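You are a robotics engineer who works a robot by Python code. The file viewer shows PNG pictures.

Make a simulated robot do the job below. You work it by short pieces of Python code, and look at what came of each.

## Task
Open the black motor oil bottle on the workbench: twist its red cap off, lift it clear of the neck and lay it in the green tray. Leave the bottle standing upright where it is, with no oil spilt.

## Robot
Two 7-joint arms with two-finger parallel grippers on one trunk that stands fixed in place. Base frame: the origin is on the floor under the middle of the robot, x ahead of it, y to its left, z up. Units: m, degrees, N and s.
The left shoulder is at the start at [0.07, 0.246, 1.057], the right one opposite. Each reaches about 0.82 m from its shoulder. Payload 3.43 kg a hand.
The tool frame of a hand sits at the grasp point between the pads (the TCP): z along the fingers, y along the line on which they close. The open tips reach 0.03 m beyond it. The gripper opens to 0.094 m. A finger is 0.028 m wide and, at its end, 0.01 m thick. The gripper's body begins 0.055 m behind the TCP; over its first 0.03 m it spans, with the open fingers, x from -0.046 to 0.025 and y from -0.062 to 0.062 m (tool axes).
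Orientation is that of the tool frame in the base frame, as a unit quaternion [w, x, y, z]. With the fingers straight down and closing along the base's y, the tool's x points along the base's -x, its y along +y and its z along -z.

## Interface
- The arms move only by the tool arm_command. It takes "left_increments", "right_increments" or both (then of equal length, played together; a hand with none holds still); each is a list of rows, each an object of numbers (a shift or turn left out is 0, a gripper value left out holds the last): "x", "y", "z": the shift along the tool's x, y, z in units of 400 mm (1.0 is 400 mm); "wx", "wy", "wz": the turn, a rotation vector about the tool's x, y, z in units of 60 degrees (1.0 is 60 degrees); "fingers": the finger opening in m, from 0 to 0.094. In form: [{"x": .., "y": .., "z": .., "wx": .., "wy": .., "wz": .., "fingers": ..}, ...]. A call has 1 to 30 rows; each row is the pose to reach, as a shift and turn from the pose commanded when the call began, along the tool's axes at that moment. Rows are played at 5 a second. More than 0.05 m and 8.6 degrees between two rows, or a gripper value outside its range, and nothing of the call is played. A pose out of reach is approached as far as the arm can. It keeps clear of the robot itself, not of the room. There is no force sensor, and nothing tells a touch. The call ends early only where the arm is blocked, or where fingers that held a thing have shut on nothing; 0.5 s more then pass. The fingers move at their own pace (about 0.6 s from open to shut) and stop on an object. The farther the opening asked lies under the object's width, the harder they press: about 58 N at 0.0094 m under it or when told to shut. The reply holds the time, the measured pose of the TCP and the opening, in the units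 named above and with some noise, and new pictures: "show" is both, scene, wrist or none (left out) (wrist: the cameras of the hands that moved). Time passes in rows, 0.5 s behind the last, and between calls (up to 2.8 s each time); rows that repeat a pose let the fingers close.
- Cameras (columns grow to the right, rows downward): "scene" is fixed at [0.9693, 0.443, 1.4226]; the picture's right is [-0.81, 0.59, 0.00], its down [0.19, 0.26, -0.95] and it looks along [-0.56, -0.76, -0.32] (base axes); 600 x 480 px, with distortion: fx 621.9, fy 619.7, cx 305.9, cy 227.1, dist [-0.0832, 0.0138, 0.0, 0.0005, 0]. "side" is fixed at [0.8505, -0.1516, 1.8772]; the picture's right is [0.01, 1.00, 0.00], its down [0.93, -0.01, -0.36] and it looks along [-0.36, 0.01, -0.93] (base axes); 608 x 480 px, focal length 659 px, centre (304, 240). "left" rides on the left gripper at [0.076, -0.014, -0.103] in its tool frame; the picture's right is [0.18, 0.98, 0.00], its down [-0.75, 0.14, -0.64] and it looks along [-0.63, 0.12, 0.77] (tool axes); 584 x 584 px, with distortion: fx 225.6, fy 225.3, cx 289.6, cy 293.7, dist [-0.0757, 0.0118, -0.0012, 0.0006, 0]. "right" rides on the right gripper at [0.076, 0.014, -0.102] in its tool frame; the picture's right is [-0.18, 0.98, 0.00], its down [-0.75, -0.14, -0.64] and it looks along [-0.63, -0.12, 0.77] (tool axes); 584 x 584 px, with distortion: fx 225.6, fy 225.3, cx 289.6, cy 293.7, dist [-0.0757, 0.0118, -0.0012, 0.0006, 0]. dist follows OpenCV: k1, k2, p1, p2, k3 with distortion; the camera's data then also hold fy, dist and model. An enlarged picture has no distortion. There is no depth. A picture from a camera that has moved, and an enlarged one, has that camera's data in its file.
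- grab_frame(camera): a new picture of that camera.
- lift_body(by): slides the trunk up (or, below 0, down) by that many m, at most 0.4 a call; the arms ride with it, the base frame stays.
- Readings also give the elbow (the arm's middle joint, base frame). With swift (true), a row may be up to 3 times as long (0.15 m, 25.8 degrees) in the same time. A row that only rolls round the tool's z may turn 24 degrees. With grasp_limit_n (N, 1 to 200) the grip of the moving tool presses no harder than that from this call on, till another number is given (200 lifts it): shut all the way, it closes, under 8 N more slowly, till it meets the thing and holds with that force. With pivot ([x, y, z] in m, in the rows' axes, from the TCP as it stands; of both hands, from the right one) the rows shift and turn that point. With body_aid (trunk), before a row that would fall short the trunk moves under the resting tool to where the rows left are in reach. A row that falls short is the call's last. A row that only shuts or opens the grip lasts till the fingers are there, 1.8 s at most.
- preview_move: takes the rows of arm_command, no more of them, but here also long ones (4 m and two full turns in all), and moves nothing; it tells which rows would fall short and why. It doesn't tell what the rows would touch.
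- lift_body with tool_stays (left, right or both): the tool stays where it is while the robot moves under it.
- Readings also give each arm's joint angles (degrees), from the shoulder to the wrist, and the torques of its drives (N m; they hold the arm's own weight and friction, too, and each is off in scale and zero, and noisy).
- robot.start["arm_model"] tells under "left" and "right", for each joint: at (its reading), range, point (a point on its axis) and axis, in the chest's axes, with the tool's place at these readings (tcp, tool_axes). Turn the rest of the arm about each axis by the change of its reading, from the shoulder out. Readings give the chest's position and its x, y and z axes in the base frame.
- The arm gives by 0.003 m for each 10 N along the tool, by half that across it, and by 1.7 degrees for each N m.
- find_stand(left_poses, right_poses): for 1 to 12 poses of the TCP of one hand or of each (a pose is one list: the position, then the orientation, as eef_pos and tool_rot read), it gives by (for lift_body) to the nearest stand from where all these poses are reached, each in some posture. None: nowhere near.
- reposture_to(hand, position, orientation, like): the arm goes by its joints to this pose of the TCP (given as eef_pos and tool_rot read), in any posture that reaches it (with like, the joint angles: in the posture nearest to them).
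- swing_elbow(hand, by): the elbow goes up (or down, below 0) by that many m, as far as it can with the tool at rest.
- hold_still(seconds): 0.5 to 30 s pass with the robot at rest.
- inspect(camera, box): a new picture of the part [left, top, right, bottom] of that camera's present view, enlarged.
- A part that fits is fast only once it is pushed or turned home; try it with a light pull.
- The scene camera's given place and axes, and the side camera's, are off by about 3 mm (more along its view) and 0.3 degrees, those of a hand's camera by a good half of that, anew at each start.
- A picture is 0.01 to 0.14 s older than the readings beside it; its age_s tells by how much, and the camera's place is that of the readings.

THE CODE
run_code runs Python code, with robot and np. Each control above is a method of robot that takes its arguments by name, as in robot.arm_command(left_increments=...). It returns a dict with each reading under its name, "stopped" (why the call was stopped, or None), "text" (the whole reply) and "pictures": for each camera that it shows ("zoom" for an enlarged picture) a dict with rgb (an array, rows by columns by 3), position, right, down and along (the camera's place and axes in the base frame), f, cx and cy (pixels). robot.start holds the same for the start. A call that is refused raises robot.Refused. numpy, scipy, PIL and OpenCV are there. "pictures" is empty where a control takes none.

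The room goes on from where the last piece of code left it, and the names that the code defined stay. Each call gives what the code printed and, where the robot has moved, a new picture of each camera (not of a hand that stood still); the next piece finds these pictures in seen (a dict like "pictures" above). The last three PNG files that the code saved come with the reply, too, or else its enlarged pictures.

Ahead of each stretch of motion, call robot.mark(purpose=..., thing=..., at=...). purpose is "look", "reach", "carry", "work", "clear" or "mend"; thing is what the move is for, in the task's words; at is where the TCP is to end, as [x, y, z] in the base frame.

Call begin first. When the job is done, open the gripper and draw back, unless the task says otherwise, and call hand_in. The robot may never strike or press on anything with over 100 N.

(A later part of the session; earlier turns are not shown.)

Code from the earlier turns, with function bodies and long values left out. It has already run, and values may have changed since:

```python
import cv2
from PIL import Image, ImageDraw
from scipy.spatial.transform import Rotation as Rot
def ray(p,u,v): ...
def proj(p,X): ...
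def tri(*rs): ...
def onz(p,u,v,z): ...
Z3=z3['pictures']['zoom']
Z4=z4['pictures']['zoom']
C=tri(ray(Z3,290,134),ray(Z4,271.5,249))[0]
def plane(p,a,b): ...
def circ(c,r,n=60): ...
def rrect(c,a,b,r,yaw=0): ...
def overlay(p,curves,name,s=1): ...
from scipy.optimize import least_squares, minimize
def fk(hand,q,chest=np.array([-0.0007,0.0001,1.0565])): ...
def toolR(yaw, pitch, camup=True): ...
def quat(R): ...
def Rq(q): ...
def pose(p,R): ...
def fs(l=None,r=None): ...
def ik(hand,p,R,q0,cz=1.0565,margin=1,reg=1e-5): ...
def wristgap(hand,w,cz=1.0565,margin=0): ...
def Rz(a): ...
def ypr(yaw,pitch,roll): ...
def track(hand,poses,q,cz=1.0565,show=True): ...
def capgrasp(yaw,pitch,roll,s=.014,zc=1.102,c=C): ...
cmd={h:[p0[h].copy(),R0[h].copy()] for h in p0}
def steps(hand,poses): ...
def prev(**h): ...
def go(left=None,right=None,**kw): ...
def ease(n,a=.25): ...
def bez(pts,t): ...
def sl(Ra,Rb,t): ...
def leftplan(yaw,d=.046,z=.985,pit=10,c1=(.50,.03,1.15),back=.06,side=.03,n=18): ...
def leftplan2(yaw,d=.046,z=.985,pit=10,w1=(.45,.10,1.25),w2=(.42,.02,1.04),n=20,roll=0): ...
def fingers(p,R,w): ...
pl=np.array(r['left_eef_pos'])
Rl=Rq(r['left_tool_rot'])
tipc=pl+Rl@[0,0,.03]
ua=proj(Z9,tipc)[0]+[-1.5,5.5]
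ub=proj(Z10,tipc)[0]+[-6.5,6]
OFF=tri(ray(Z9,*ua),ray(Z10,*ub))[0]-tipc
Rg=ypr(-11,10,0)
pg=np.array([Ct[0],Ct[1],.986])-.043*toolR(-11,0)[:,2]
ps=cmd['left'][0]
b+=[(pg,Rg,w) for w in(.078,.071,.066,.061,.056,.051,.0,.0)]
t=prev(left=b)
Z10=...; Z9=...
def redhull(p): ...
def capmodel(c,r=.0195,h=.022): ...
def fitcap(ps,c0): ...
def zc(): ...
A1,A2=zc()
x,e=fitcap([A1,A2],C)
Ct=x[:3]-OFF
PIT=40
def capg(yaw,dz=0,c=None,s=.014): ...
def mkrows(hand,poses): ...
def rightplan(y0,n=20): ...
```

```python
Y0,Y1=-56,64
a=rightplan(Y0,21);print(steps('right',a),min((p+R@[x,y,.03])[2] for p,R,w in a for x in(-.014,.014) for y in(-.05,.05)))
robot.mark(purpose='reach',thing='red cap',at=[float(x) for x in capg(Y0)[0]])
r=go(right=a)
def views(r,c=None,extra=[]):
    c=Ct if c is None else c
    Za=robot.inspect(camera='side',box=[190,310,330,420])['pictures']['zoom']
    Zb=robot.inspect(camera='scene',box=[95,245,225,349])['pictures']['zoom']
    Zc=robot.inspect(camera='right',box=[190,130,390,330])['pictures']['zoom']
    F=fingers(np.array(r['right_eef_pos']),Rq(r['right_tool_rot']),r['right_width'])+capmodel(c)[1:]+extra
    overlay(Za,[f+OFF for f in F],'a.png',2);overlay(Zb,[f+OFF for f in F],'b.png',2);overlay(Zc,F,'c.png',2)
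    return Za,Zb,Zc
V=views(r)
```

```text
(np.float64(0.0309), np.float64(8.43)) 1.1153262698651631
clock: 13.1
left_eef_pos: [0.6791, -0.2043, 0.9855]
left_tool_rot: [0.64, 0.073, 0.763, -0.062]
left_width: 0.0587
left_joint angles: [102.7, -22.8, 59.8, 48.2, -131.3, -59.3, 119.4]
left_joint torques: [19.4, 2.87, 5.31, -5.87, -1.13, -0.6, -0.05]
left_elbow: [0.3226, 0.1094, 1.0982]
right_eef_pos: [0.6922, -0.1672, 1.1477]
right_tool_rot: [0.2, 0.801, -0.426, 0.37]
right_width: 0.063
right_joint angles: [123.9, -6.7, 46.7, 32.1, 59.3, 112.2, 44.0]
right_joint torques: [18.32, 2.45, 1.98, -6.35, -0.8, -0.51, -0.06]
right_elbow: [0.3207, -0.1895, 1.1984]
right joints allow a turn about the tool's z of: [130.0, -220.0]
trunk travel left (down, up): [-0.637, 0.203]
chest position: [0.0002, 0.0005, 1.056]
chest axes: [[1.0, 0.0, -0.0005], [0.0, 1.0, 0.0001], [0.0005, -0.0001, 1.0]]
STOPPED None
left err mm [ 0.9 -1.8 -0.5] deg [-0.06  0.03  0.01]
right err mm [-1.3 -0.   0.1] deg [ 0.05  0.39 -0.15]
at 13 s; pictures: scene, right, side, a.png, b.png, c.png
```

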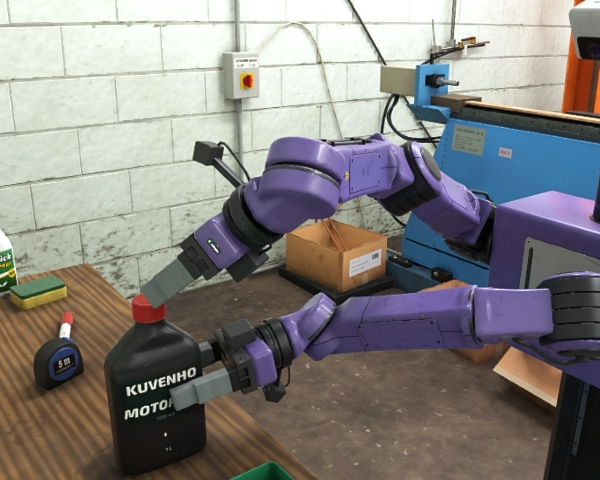

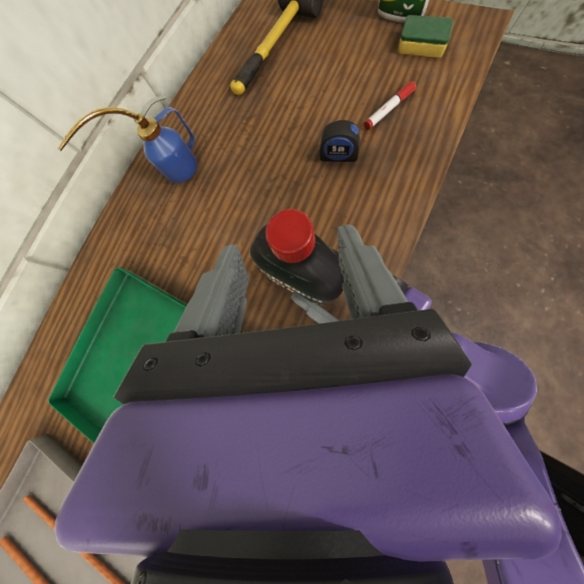

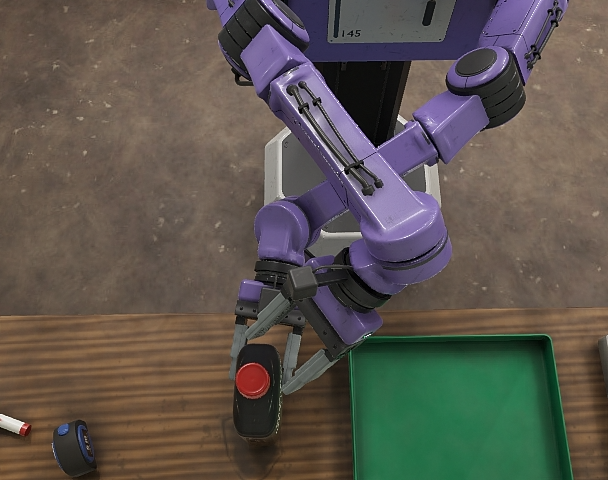

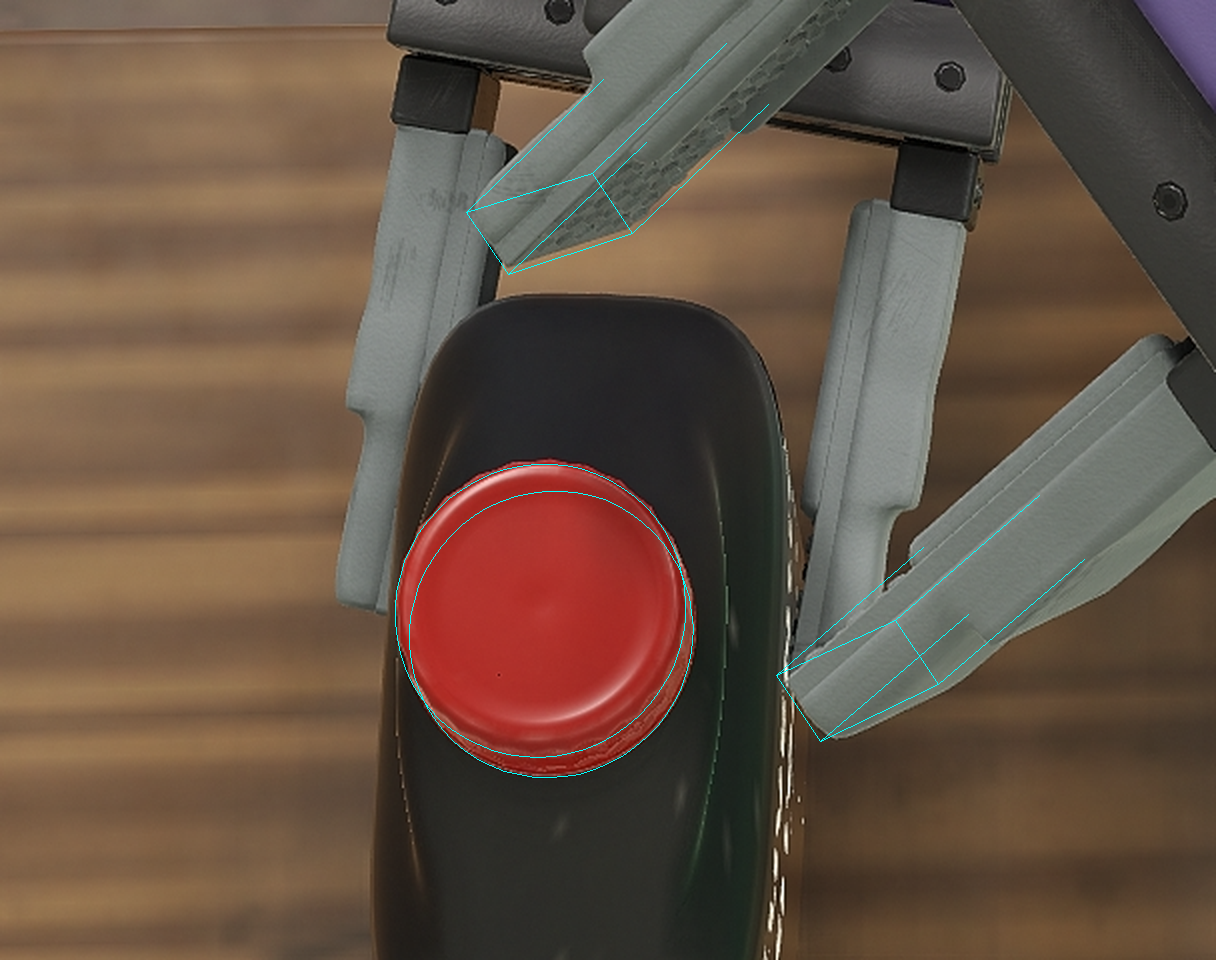

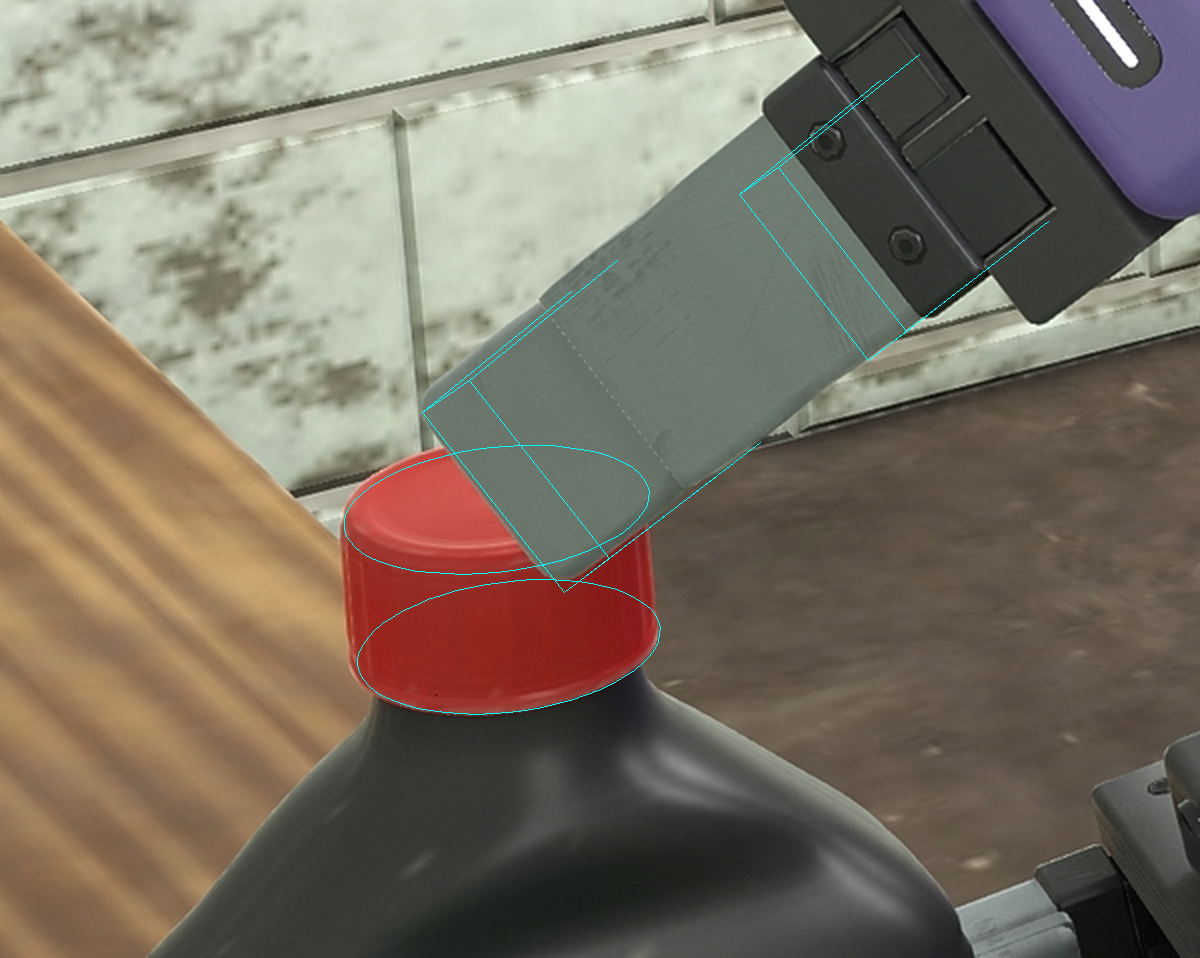

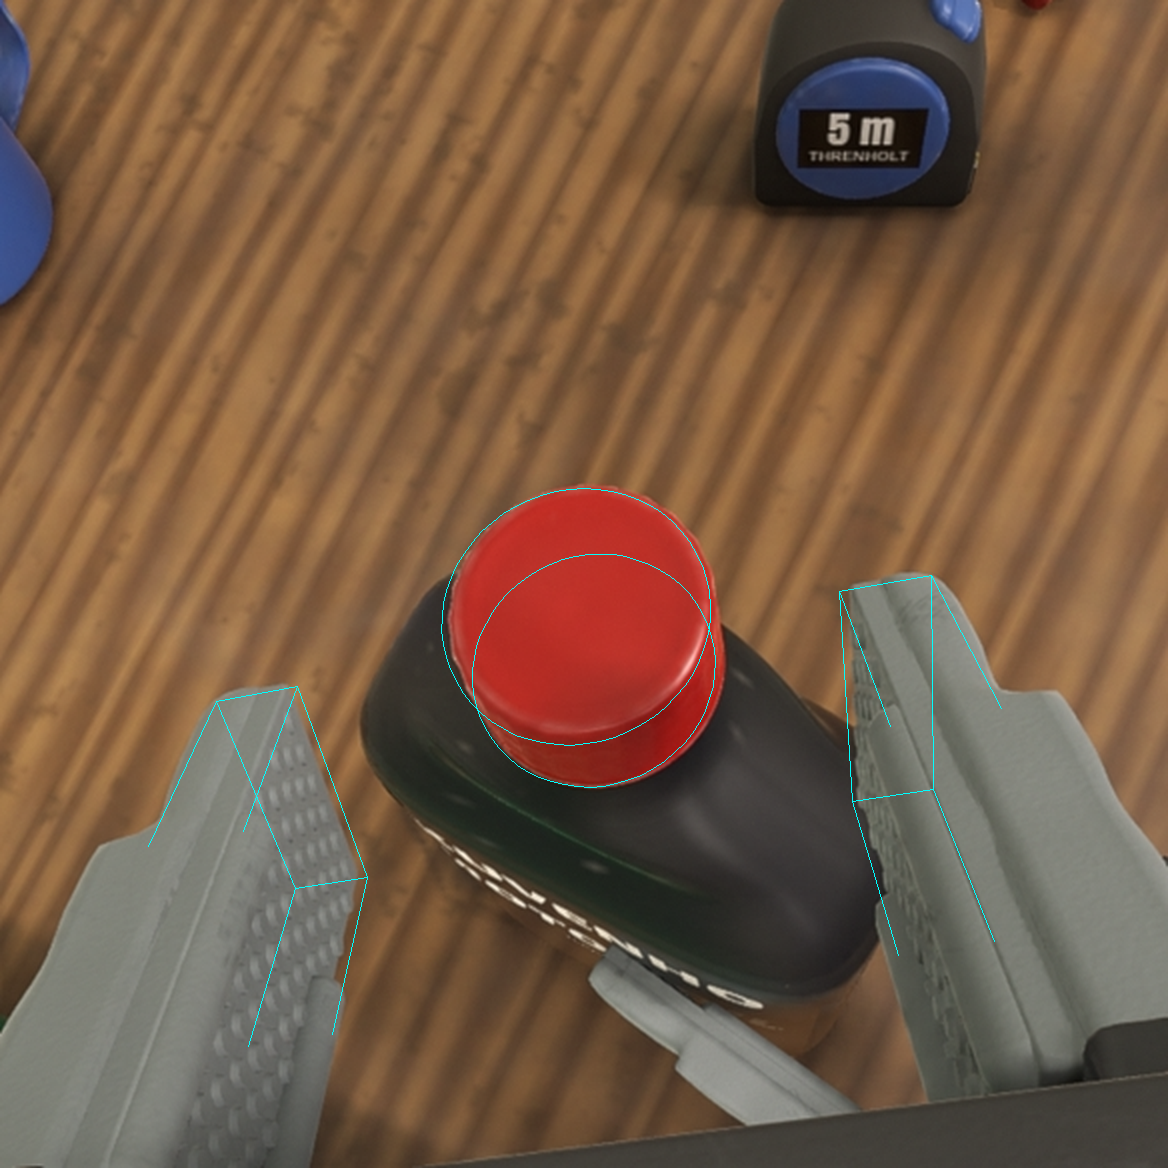

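```python
SS=.0155
pg,Rg=capg(Y0,s=SS);ps=cmd['right'][0]
b=[(ps+(pg-ps)*t,Rg,.062-.008*t) for t in ease(5)]+[(pg,Rg,0.)]
robot.mark(purpose='reach',thing='red cap',at=[float(x) for x in pg])
r=go(right=b)
def stroke(y0,y1,z0,z1,w,n=17): return [(*capg(y0+(y1-y0)*t,z0+(z1-z0)*t,s=SS),w) for t in ease(n,.2)]
W0=robot.inspect(camera='right',box=[190,130,390,330])['pictures']['zoom']
s1=stroke(Y0,Y1,0,.001,0.);t=prev(right=s1);print(steps('right',s1),t)
if r['stopped'] is None and .034<r['right_width']<.042 and t.startswith('every'):
    robot.mark(purpose='work',thing='red cap',at=[float(x) for x in s1[-1][0]])
    r=go(right=s1)
V=views(r)
```

```text
clock: 14.9
left_eef_pos: [0.6791, -0.2044, 0.9855]
left_tool_rot: [0.64, 0.072, 0.763, -0.062]
left_width: 0.0587
left_joint angles: [102.7, -22.8, 59.8, 48.2, -131.4, -59.3, 119.4]
left_joint torques: [18.68, 3.03, 5.18, -6.39, -1.23, -0.61, -0.05]
left_elbow: [0.3226, 0.1094, 1.0982]
right_eef_pos: [0.7158, -0.1987, 1.1136]
right_tool_rot: [0.199, 0.801, -0.424, 0.373]
right_width: 0.0382
right_joint angles: [120.6, -2.6, 47.3, 34.2, 58.5, 106.0, 48.0]
right_joint torques: [18.99, 2.13, 2.82, -5.39, -0.45, -0.17, 0.05]
right_elbow: [0.329, -0.2139, 1.1873]
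right joints allow a turn about the tool's z of: [130.0, -220.0]
trunk travel left (down, up): [-0.637, 0.203]
chest position: [0.0002, 0.0005, 1.056]
chest axes: [[1.0, 0.0, -0.0005], [0.0, 1.0, 0.0001], [0.0005, -0.0001, 1.0]]
STOPPED None
left err mm [ 0.9 -1.9 -0.5] deg [-0.14  0.03  0.1 ]
right err mm [ 0.3  1.2 -0.9] deg [-0.09  0.11  0.15]
(np.float64(0.0016), np.float64(8.24)) every row is in reach
clock: 18.7
left_eef_pos: [0.6794, -0.2045, 0.9855]
left_tool_rot: [0.638, 0.072, 0.764, -0.062]
left_width: 0.0589
left_joint angles: [102.6, -22.8, 59.8, 48.0, -131.2, -59.1, 119.1]
left_joint torques: [19.13, 3.19, 5.25, -4.93, -1.04, -0.71, -0.08]
left_elbow: [0.3226, 0.1094, 1.0982]
right_eef_pos: [0.7166, -0.2184, 1.1169]
right_tool_rot: [-0.224, 0.767, 0.481, 0.36]
right_width: 0.0382
right_joint angles: [108.8, 25.7, 84.7, 30.2, 110.2, 93.8, -85.8]
right_joint torques: [17.47, -1.42, 3.78, -1.26, 0.13, -0.17, -0.01]
right_elbow: [0.3312, -0.3448, 1.1403]
right joints allow a turn about the tool's z of: [260.0, -80.0]
trunk travel left (down, up): [-0.637, 0.203]
chest position: [0.0001, 0.0003, 1.056]
chest axes: [[1.0, -0.0002, -0.0004], [0.0002, 1.0, 0.0003], [0.0004, -0.0003, 1.0]]
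STOPPED None
left err mm [ 1.2 -2.  -0.5] deg [-0.11  0.28  0.1 ]
right err mm [-0.3  0.7  1.4] deg [ 0.1  -0.22  0.11]
at 19 s; pictures: scene, right, side, a.png, b.png, c.png
```

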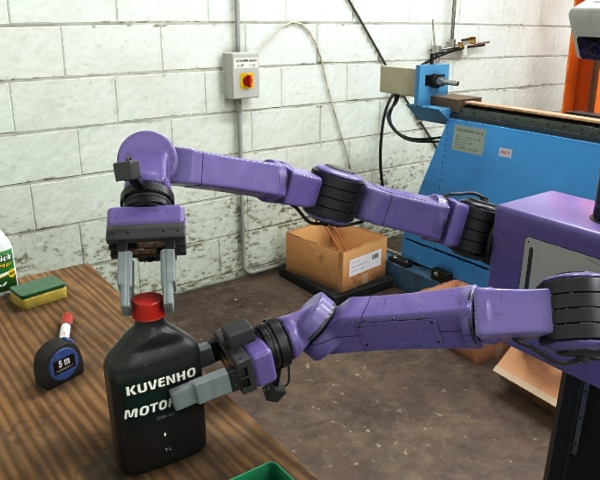

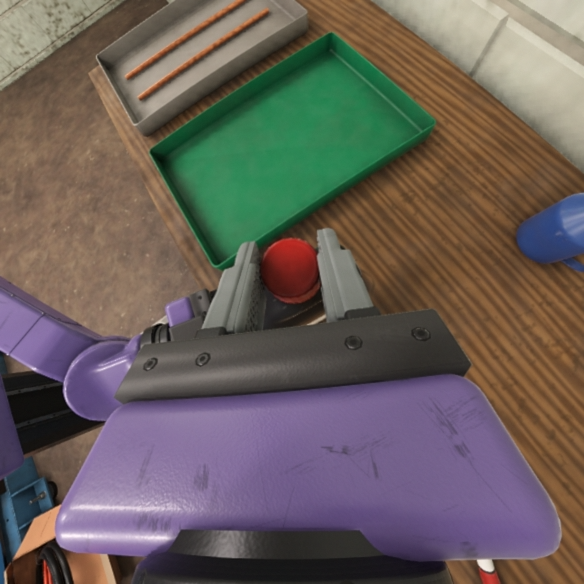

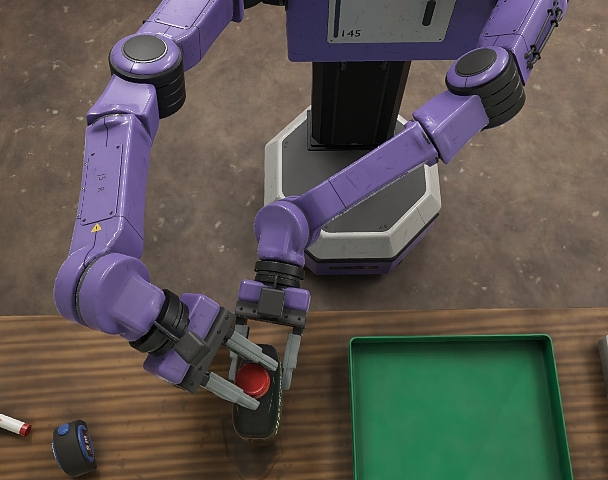

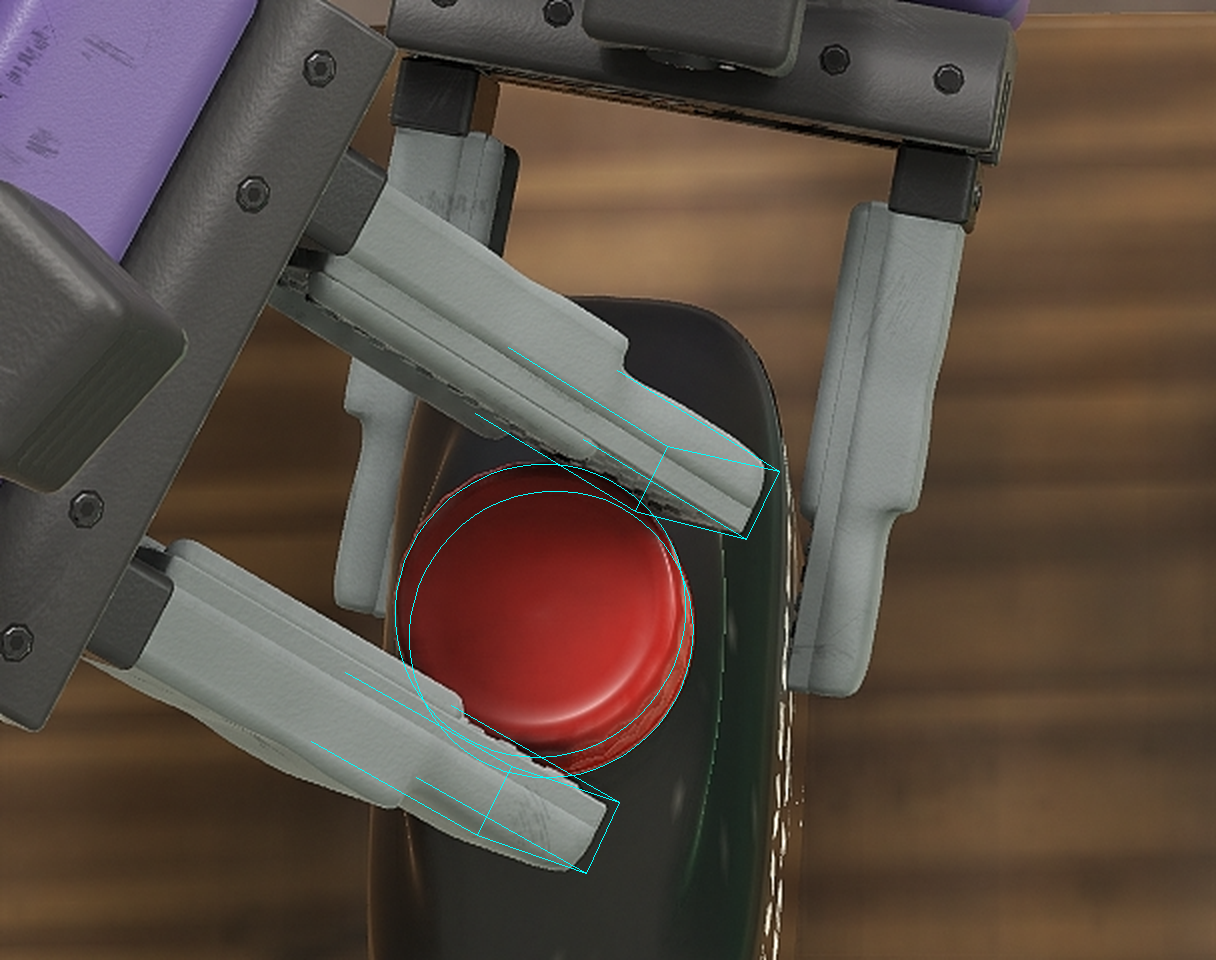

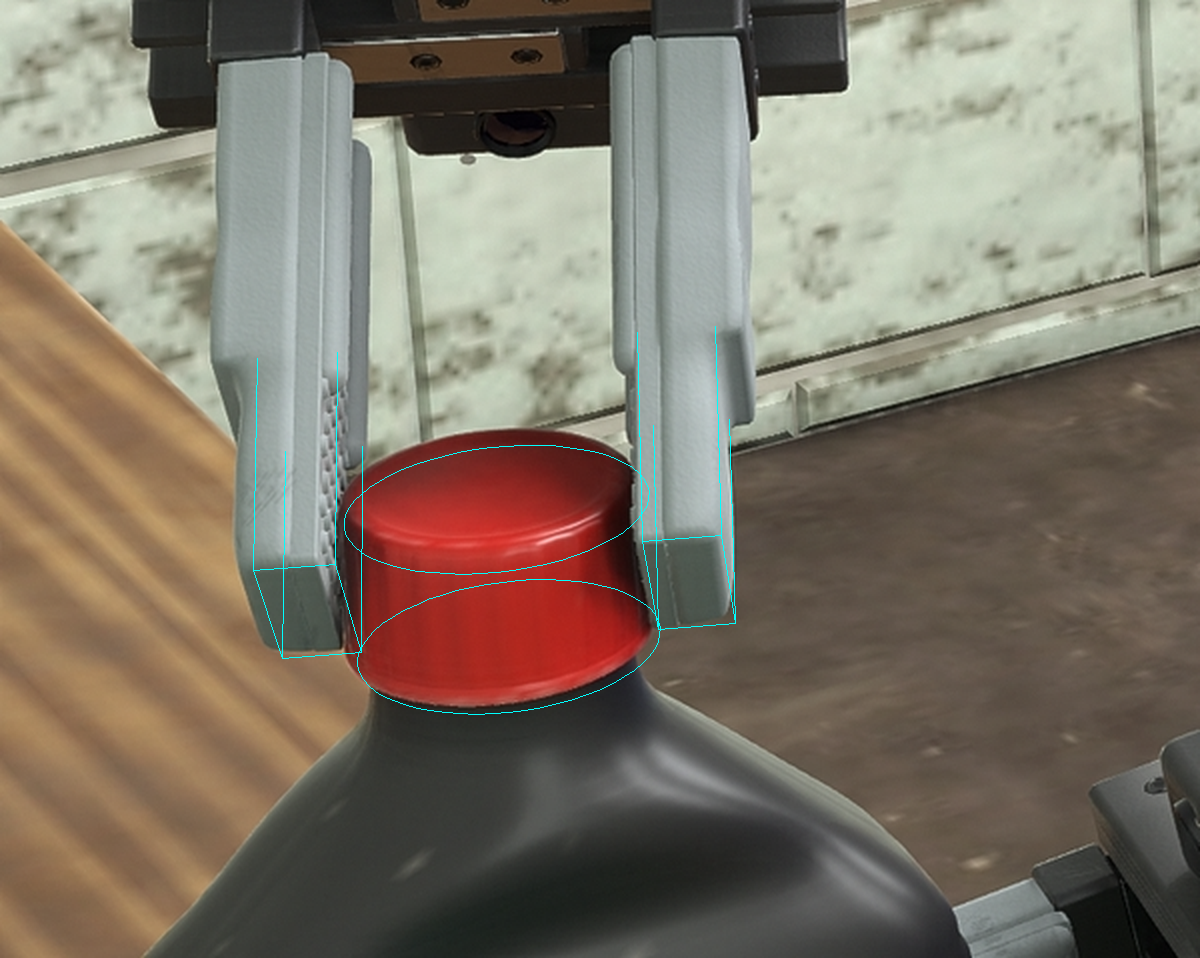

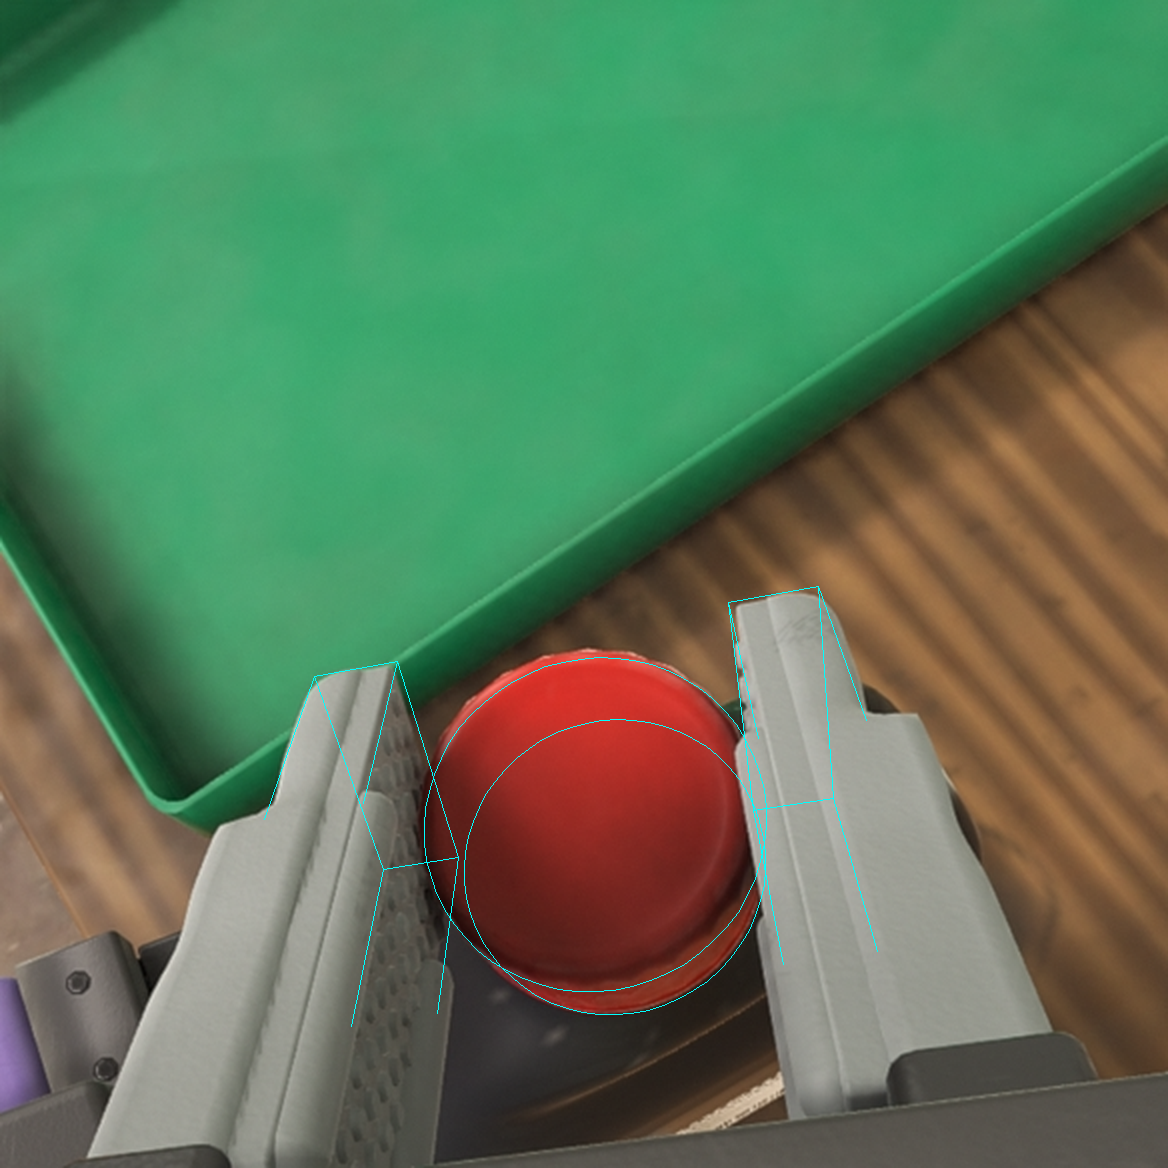

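```python
B1=zc()[0]
def regrip(za,zb):
    bk=[(*capg(Y1,za,s=SS),.054)]+stroke(Y1,Y0,za,zb,.054)+[(*capg(Y0,zb,s=SS),.050),(*capg(Y0,zb,s=SS),0.)]
    t=prev(right=bk);print(t)
    assert t.startswith('every')
    robot.mark(purpose='reach',thing='red cap',at=[float(x) for x in bk[-1][0]])
    return go(right=bk)
def turn(za,zb,y1=None):
    s1=stroke(Y0,Y1 if y1 is None else y1,za,zb,0.);t=prev(right=s1);print(t)
    assert t.startswith('every')
    robot.mark(purpose='work',thing='red cap',at=[float(x) for x in s1[-1][0]])
    return go(right=s1)
r=regrip(.001,.0013)
assert r['stopped'] is None and .034<r['right_width']<.042
r=turn(.0013,.004)
B2=zc()[0]
V=views(r)
Image.fromarray(np.hstack([p['rgb'][60:420,130:470] for p in(A1,B1,B2)])).save('a.png')
```

```text
every row is in reach
clock: 24.4
left_eef_pos: [0.6793, -0.2043, 0.9855]
left_tool_rot: [0.64, 0.071, 0.763, -0.062]
left_width: 0.0589
left_joint angles: [102.7, -22.7, 59.8, 48.3, -131.4, -59.3, 119.5]
left_joint torques: [18.31, 2.72, 5.4, -5.72, -0.99, -0.65, -0.09]
left_elbow: [0.3248, 0.1112, 1.0974]
right_eef_pos: [0.7154, -0.1997, 1.1152]
right_tool_rot: [0.198, 0.801, -0.424, 0.373]
right_width: 0.0379
right_joint angles: [120.8, -2.8, 46.3, 34.0, 60.0, 105.5, 48.0]
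right_joint torques: [19.92, 1.91, 2.43, -6.24, -1.04, -0.58, 0.01]
right_elbow: [0.3293, -0.2105, 1.1867]
right joints allow a turn about the tool's z of: [130.0, -220.0]
trunk travel left (down, up): [-0.637, 0.203]
chest position: [0.0004, 0.0003, 1.056]
chest axes: [[1.0, 0.0, -0.0007], [0.0, 1.0, 0.0003], [0.0007, -0.0003, 1.0]]
STOPPED None
left err mm [ 1.1 -1.8 -0.5] deg [-0.21  0.04  0.19]
right err mm [-0.1  0.2 -0.6] deg [-0.    0.06  0.19]
every row is in reach
clock: 28.2
left_eef_pos: [0.6805, -0.2031, 0.9845]
left_tool_rot: [0.639, 0.07, 0.764, -0.061]
left_width: 0.0585
left_joint angles: [102.7, -22.8, 59.8, 48.1, -131.2, -59.4, 119.4]
left_joint torques: [16.44, 2.11, 4.73, -3.6, -0.63, -0.04, -0.01]
left_elbow: [0.3248, 0.1112, 1.0974]
right_eef_pos: [0.7167, -0.2181, 1.1165]
right_tool_rot: [-0.224, 0.768, 0.481, 0.358]
right_width: 0.0379
right_joint angles: [109.1, 25.2, 84.0, 29.4, 110.5, 94.5, -86.2]
right_joint torques: [25.16, -1.54, 7.78, -1.65, 2.02, -0.25, -0.03]
right_elbow: [0.3317, -0.3429, 1.144]
right joints allow a turn about the tool's z of: [260.0, -80.0]
trunk travel left (down, up): [-0.637, 0.203]
chest position: [0.0022, -0.0014, 1.0576]
chest axes: [[1.0, 0.0, -0.0015], [0.0, 1.0, 0.0003], [0.0015, -0.0003, 1.0]]
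STOPPED None
left err mm [ 2.3 -0.6 -1.5] deg [-0.18  0.2   0.35]
right err mm [-0.2  1.  -2. ] deg [-0.03 -0.01  0.11]
at 28 s; pictures: scene, side, b.png, c.png, a.png
```

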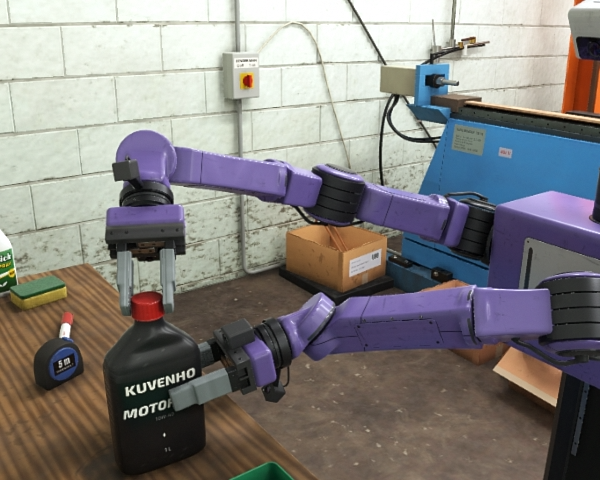

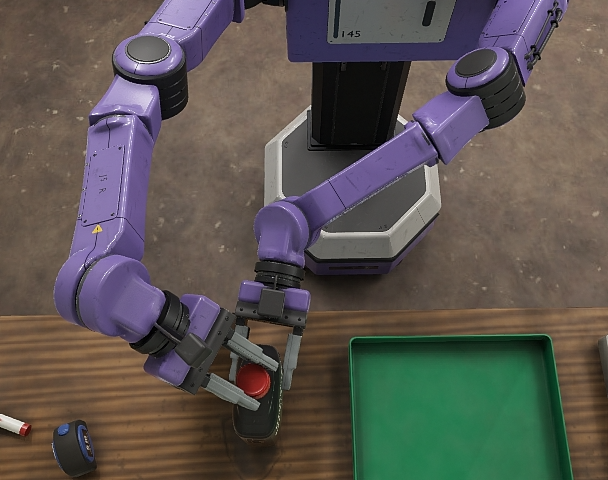

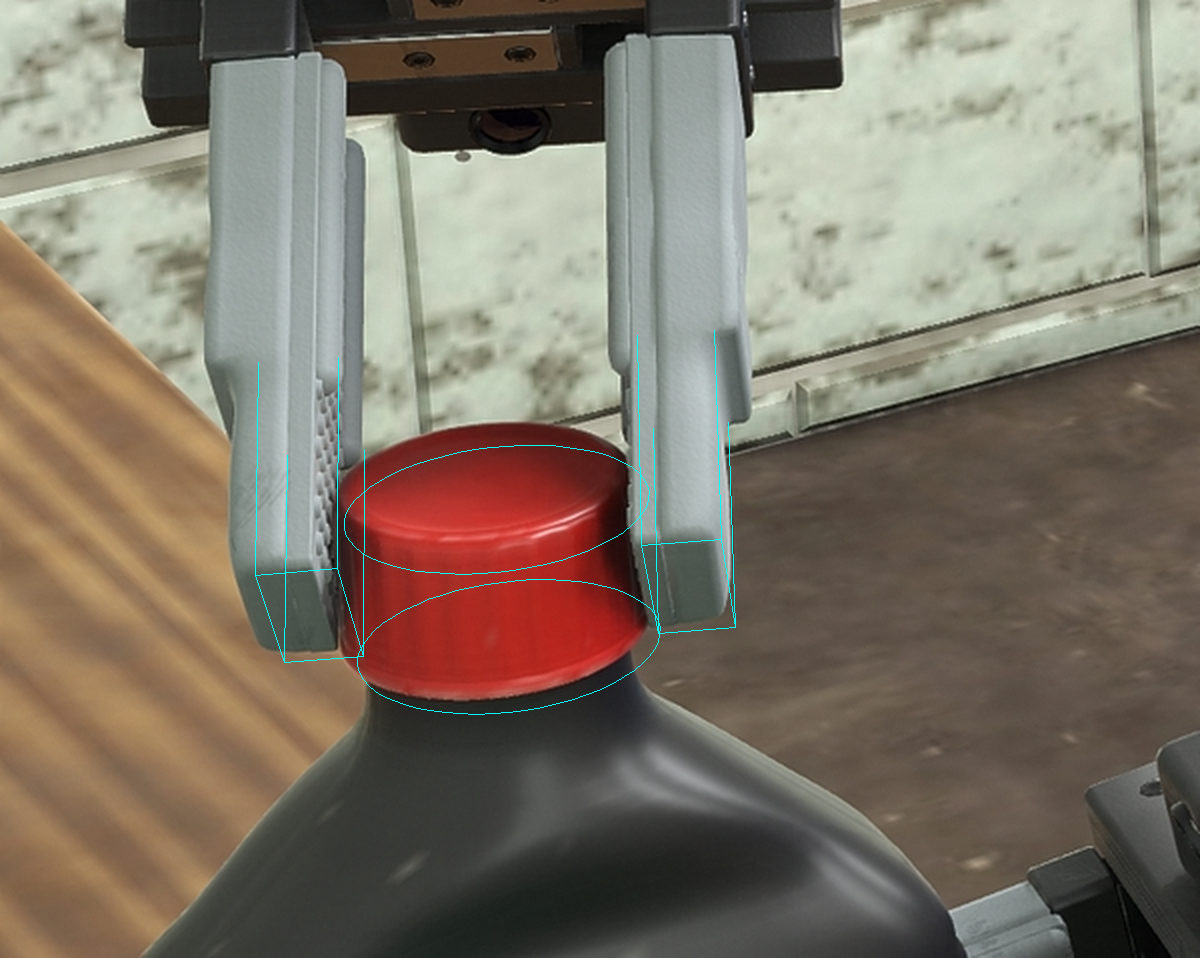

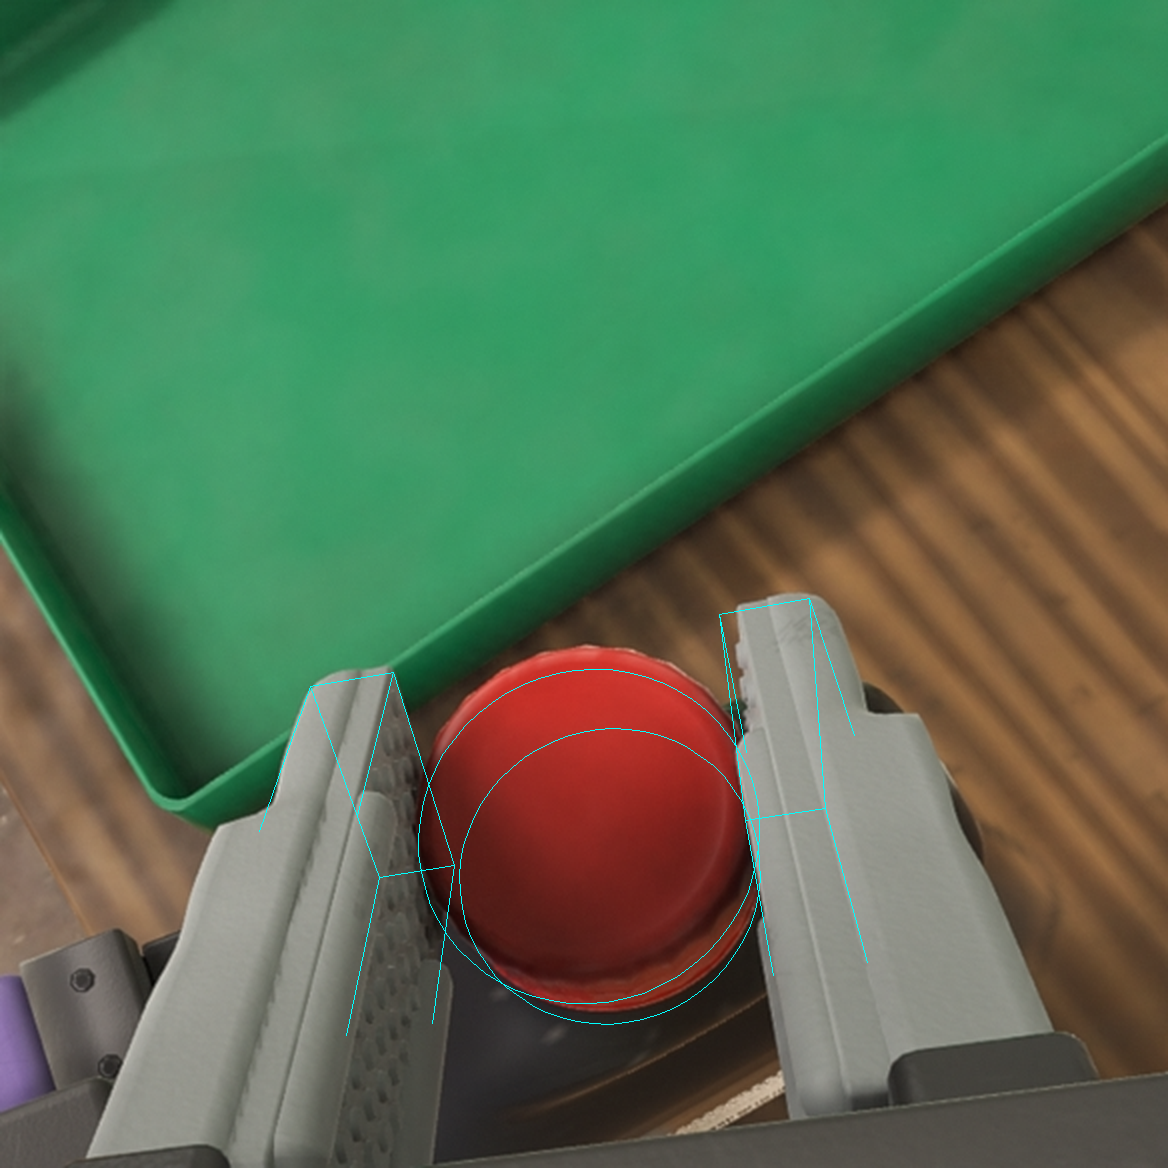

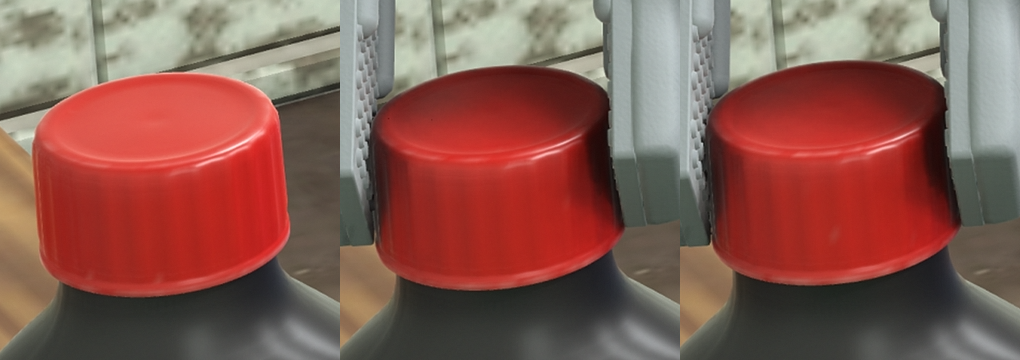

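```python
r=regrip(.003,.0021)
assert r['stopped'] is None and .034<r['right_width']<.042
r=turn(.0021,.0045)
B3=zc()[0]
V=views(r)
Image.fromarray(np.hstack([p['rgb'][60:420,130:470] for p in(A1,B1,B2,B3)])).save('a.png')
```

```text
every row is in reach
clock: 33.1
left_eef_pos: [0.6801, -0.2016, 0.9846]
left_tool_rot: [0.64, 0.073, 0.763, -0.063]
left_width: 0.0587
left_joint angles: [102.9, -22.6, 59.8, 48.4, -131.3, -59.3, 119.4]
left_joint torques: [18.98, 3.62, 5.11, -6.0, -0.93, -0.88, -0.1]
left_elbow: [0.3248, 0.1112, 1.0974]
right_eef_pos: [0.7141, -0.1987, 1.1162]
right_tool_rot: [0.197, 0.8, -0.426, 0.373]
right_width: 0.0379
right_joint angles: [121.5, -3.9, 43.4, 33.0, 63.5, 104.9, 47.8]
right_joint torques: [19.32, 1.76, 1.85, -6.26, -0.92, -0.39, 0.02]
right_elbow: [0.3253, -0.2061, 1.1865]
right joints allow a turn about the tool's z of: [130.0, -220.0]
trunk travel left (down, up): [-0.637, 0.203]
chest position: [0.0001, -0.0005, 1.0555]
chest axes: [[1.0, 0.0001, -0.0007], [-0.0001, 1.0, 0.0004], [0.0007, -0.0004, 1.0]]
STOPPED None
left err mm [ 1.9  0.9 -1.4] deg [-0.15  0.04 -0.06]
right err mm [-1.4  1.2 -0.4] deg [ 0.15 -0.08 -0.  ]
every row is in reach
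clock: 36.9
left_eef_pos: [0.6802, -0.2014, 0.9846]
left_tool_rot: [0.64, 0.072, 0.763, -0.062]
left_width: 0.0585
left_joint angles: [102.8, -22.7, 59.8, 48.4, -131.2, -59.3, 119.4]
left_joint torques: [18.88, 3.13, 5.34, -5.01, -1.07, -0.51, -0.02]
left_elbow: [0.3248, 0.1112, 1.0974]
right_eef_pos: [0.7155, -0.2194, 1.1196]
right_tool_rot: [-0.225, 0.768, 0.482, 0.357]
right_width: 0.0379
right_joint angles: [109.8, 24.6, 82.2, 28.3, 112.2, 95.1, -87.0]
right_joint torques: [19.83, -2.12, 4.49, -1.15, 0.67, 0.06, -0.06]
right_elbow: [0.3309, -0.3395, 1.1448]
right joints allow a turn about the tool's z of: [260.0, -80.0]
trunk travel left (down, up): [-0.637, 0.203]
chest position: [-0.0, -0.0004, 1.0555]
chest axes: [[1.0, -0.0001, -0.0006], [0.0001, 1.0, 0.0002], [0.0006, -0.0002, 1.0]]
STOPPED None
left err mm [ 2.   1.1 -1.4] deg [-0.14  0.03  0.1 ]
right err mm [-1.4 -0.3  0.6] deg [-0.04  0.11  0.26]
at 37 s; pictures: scene, side, b.png, c.png, a.png
```

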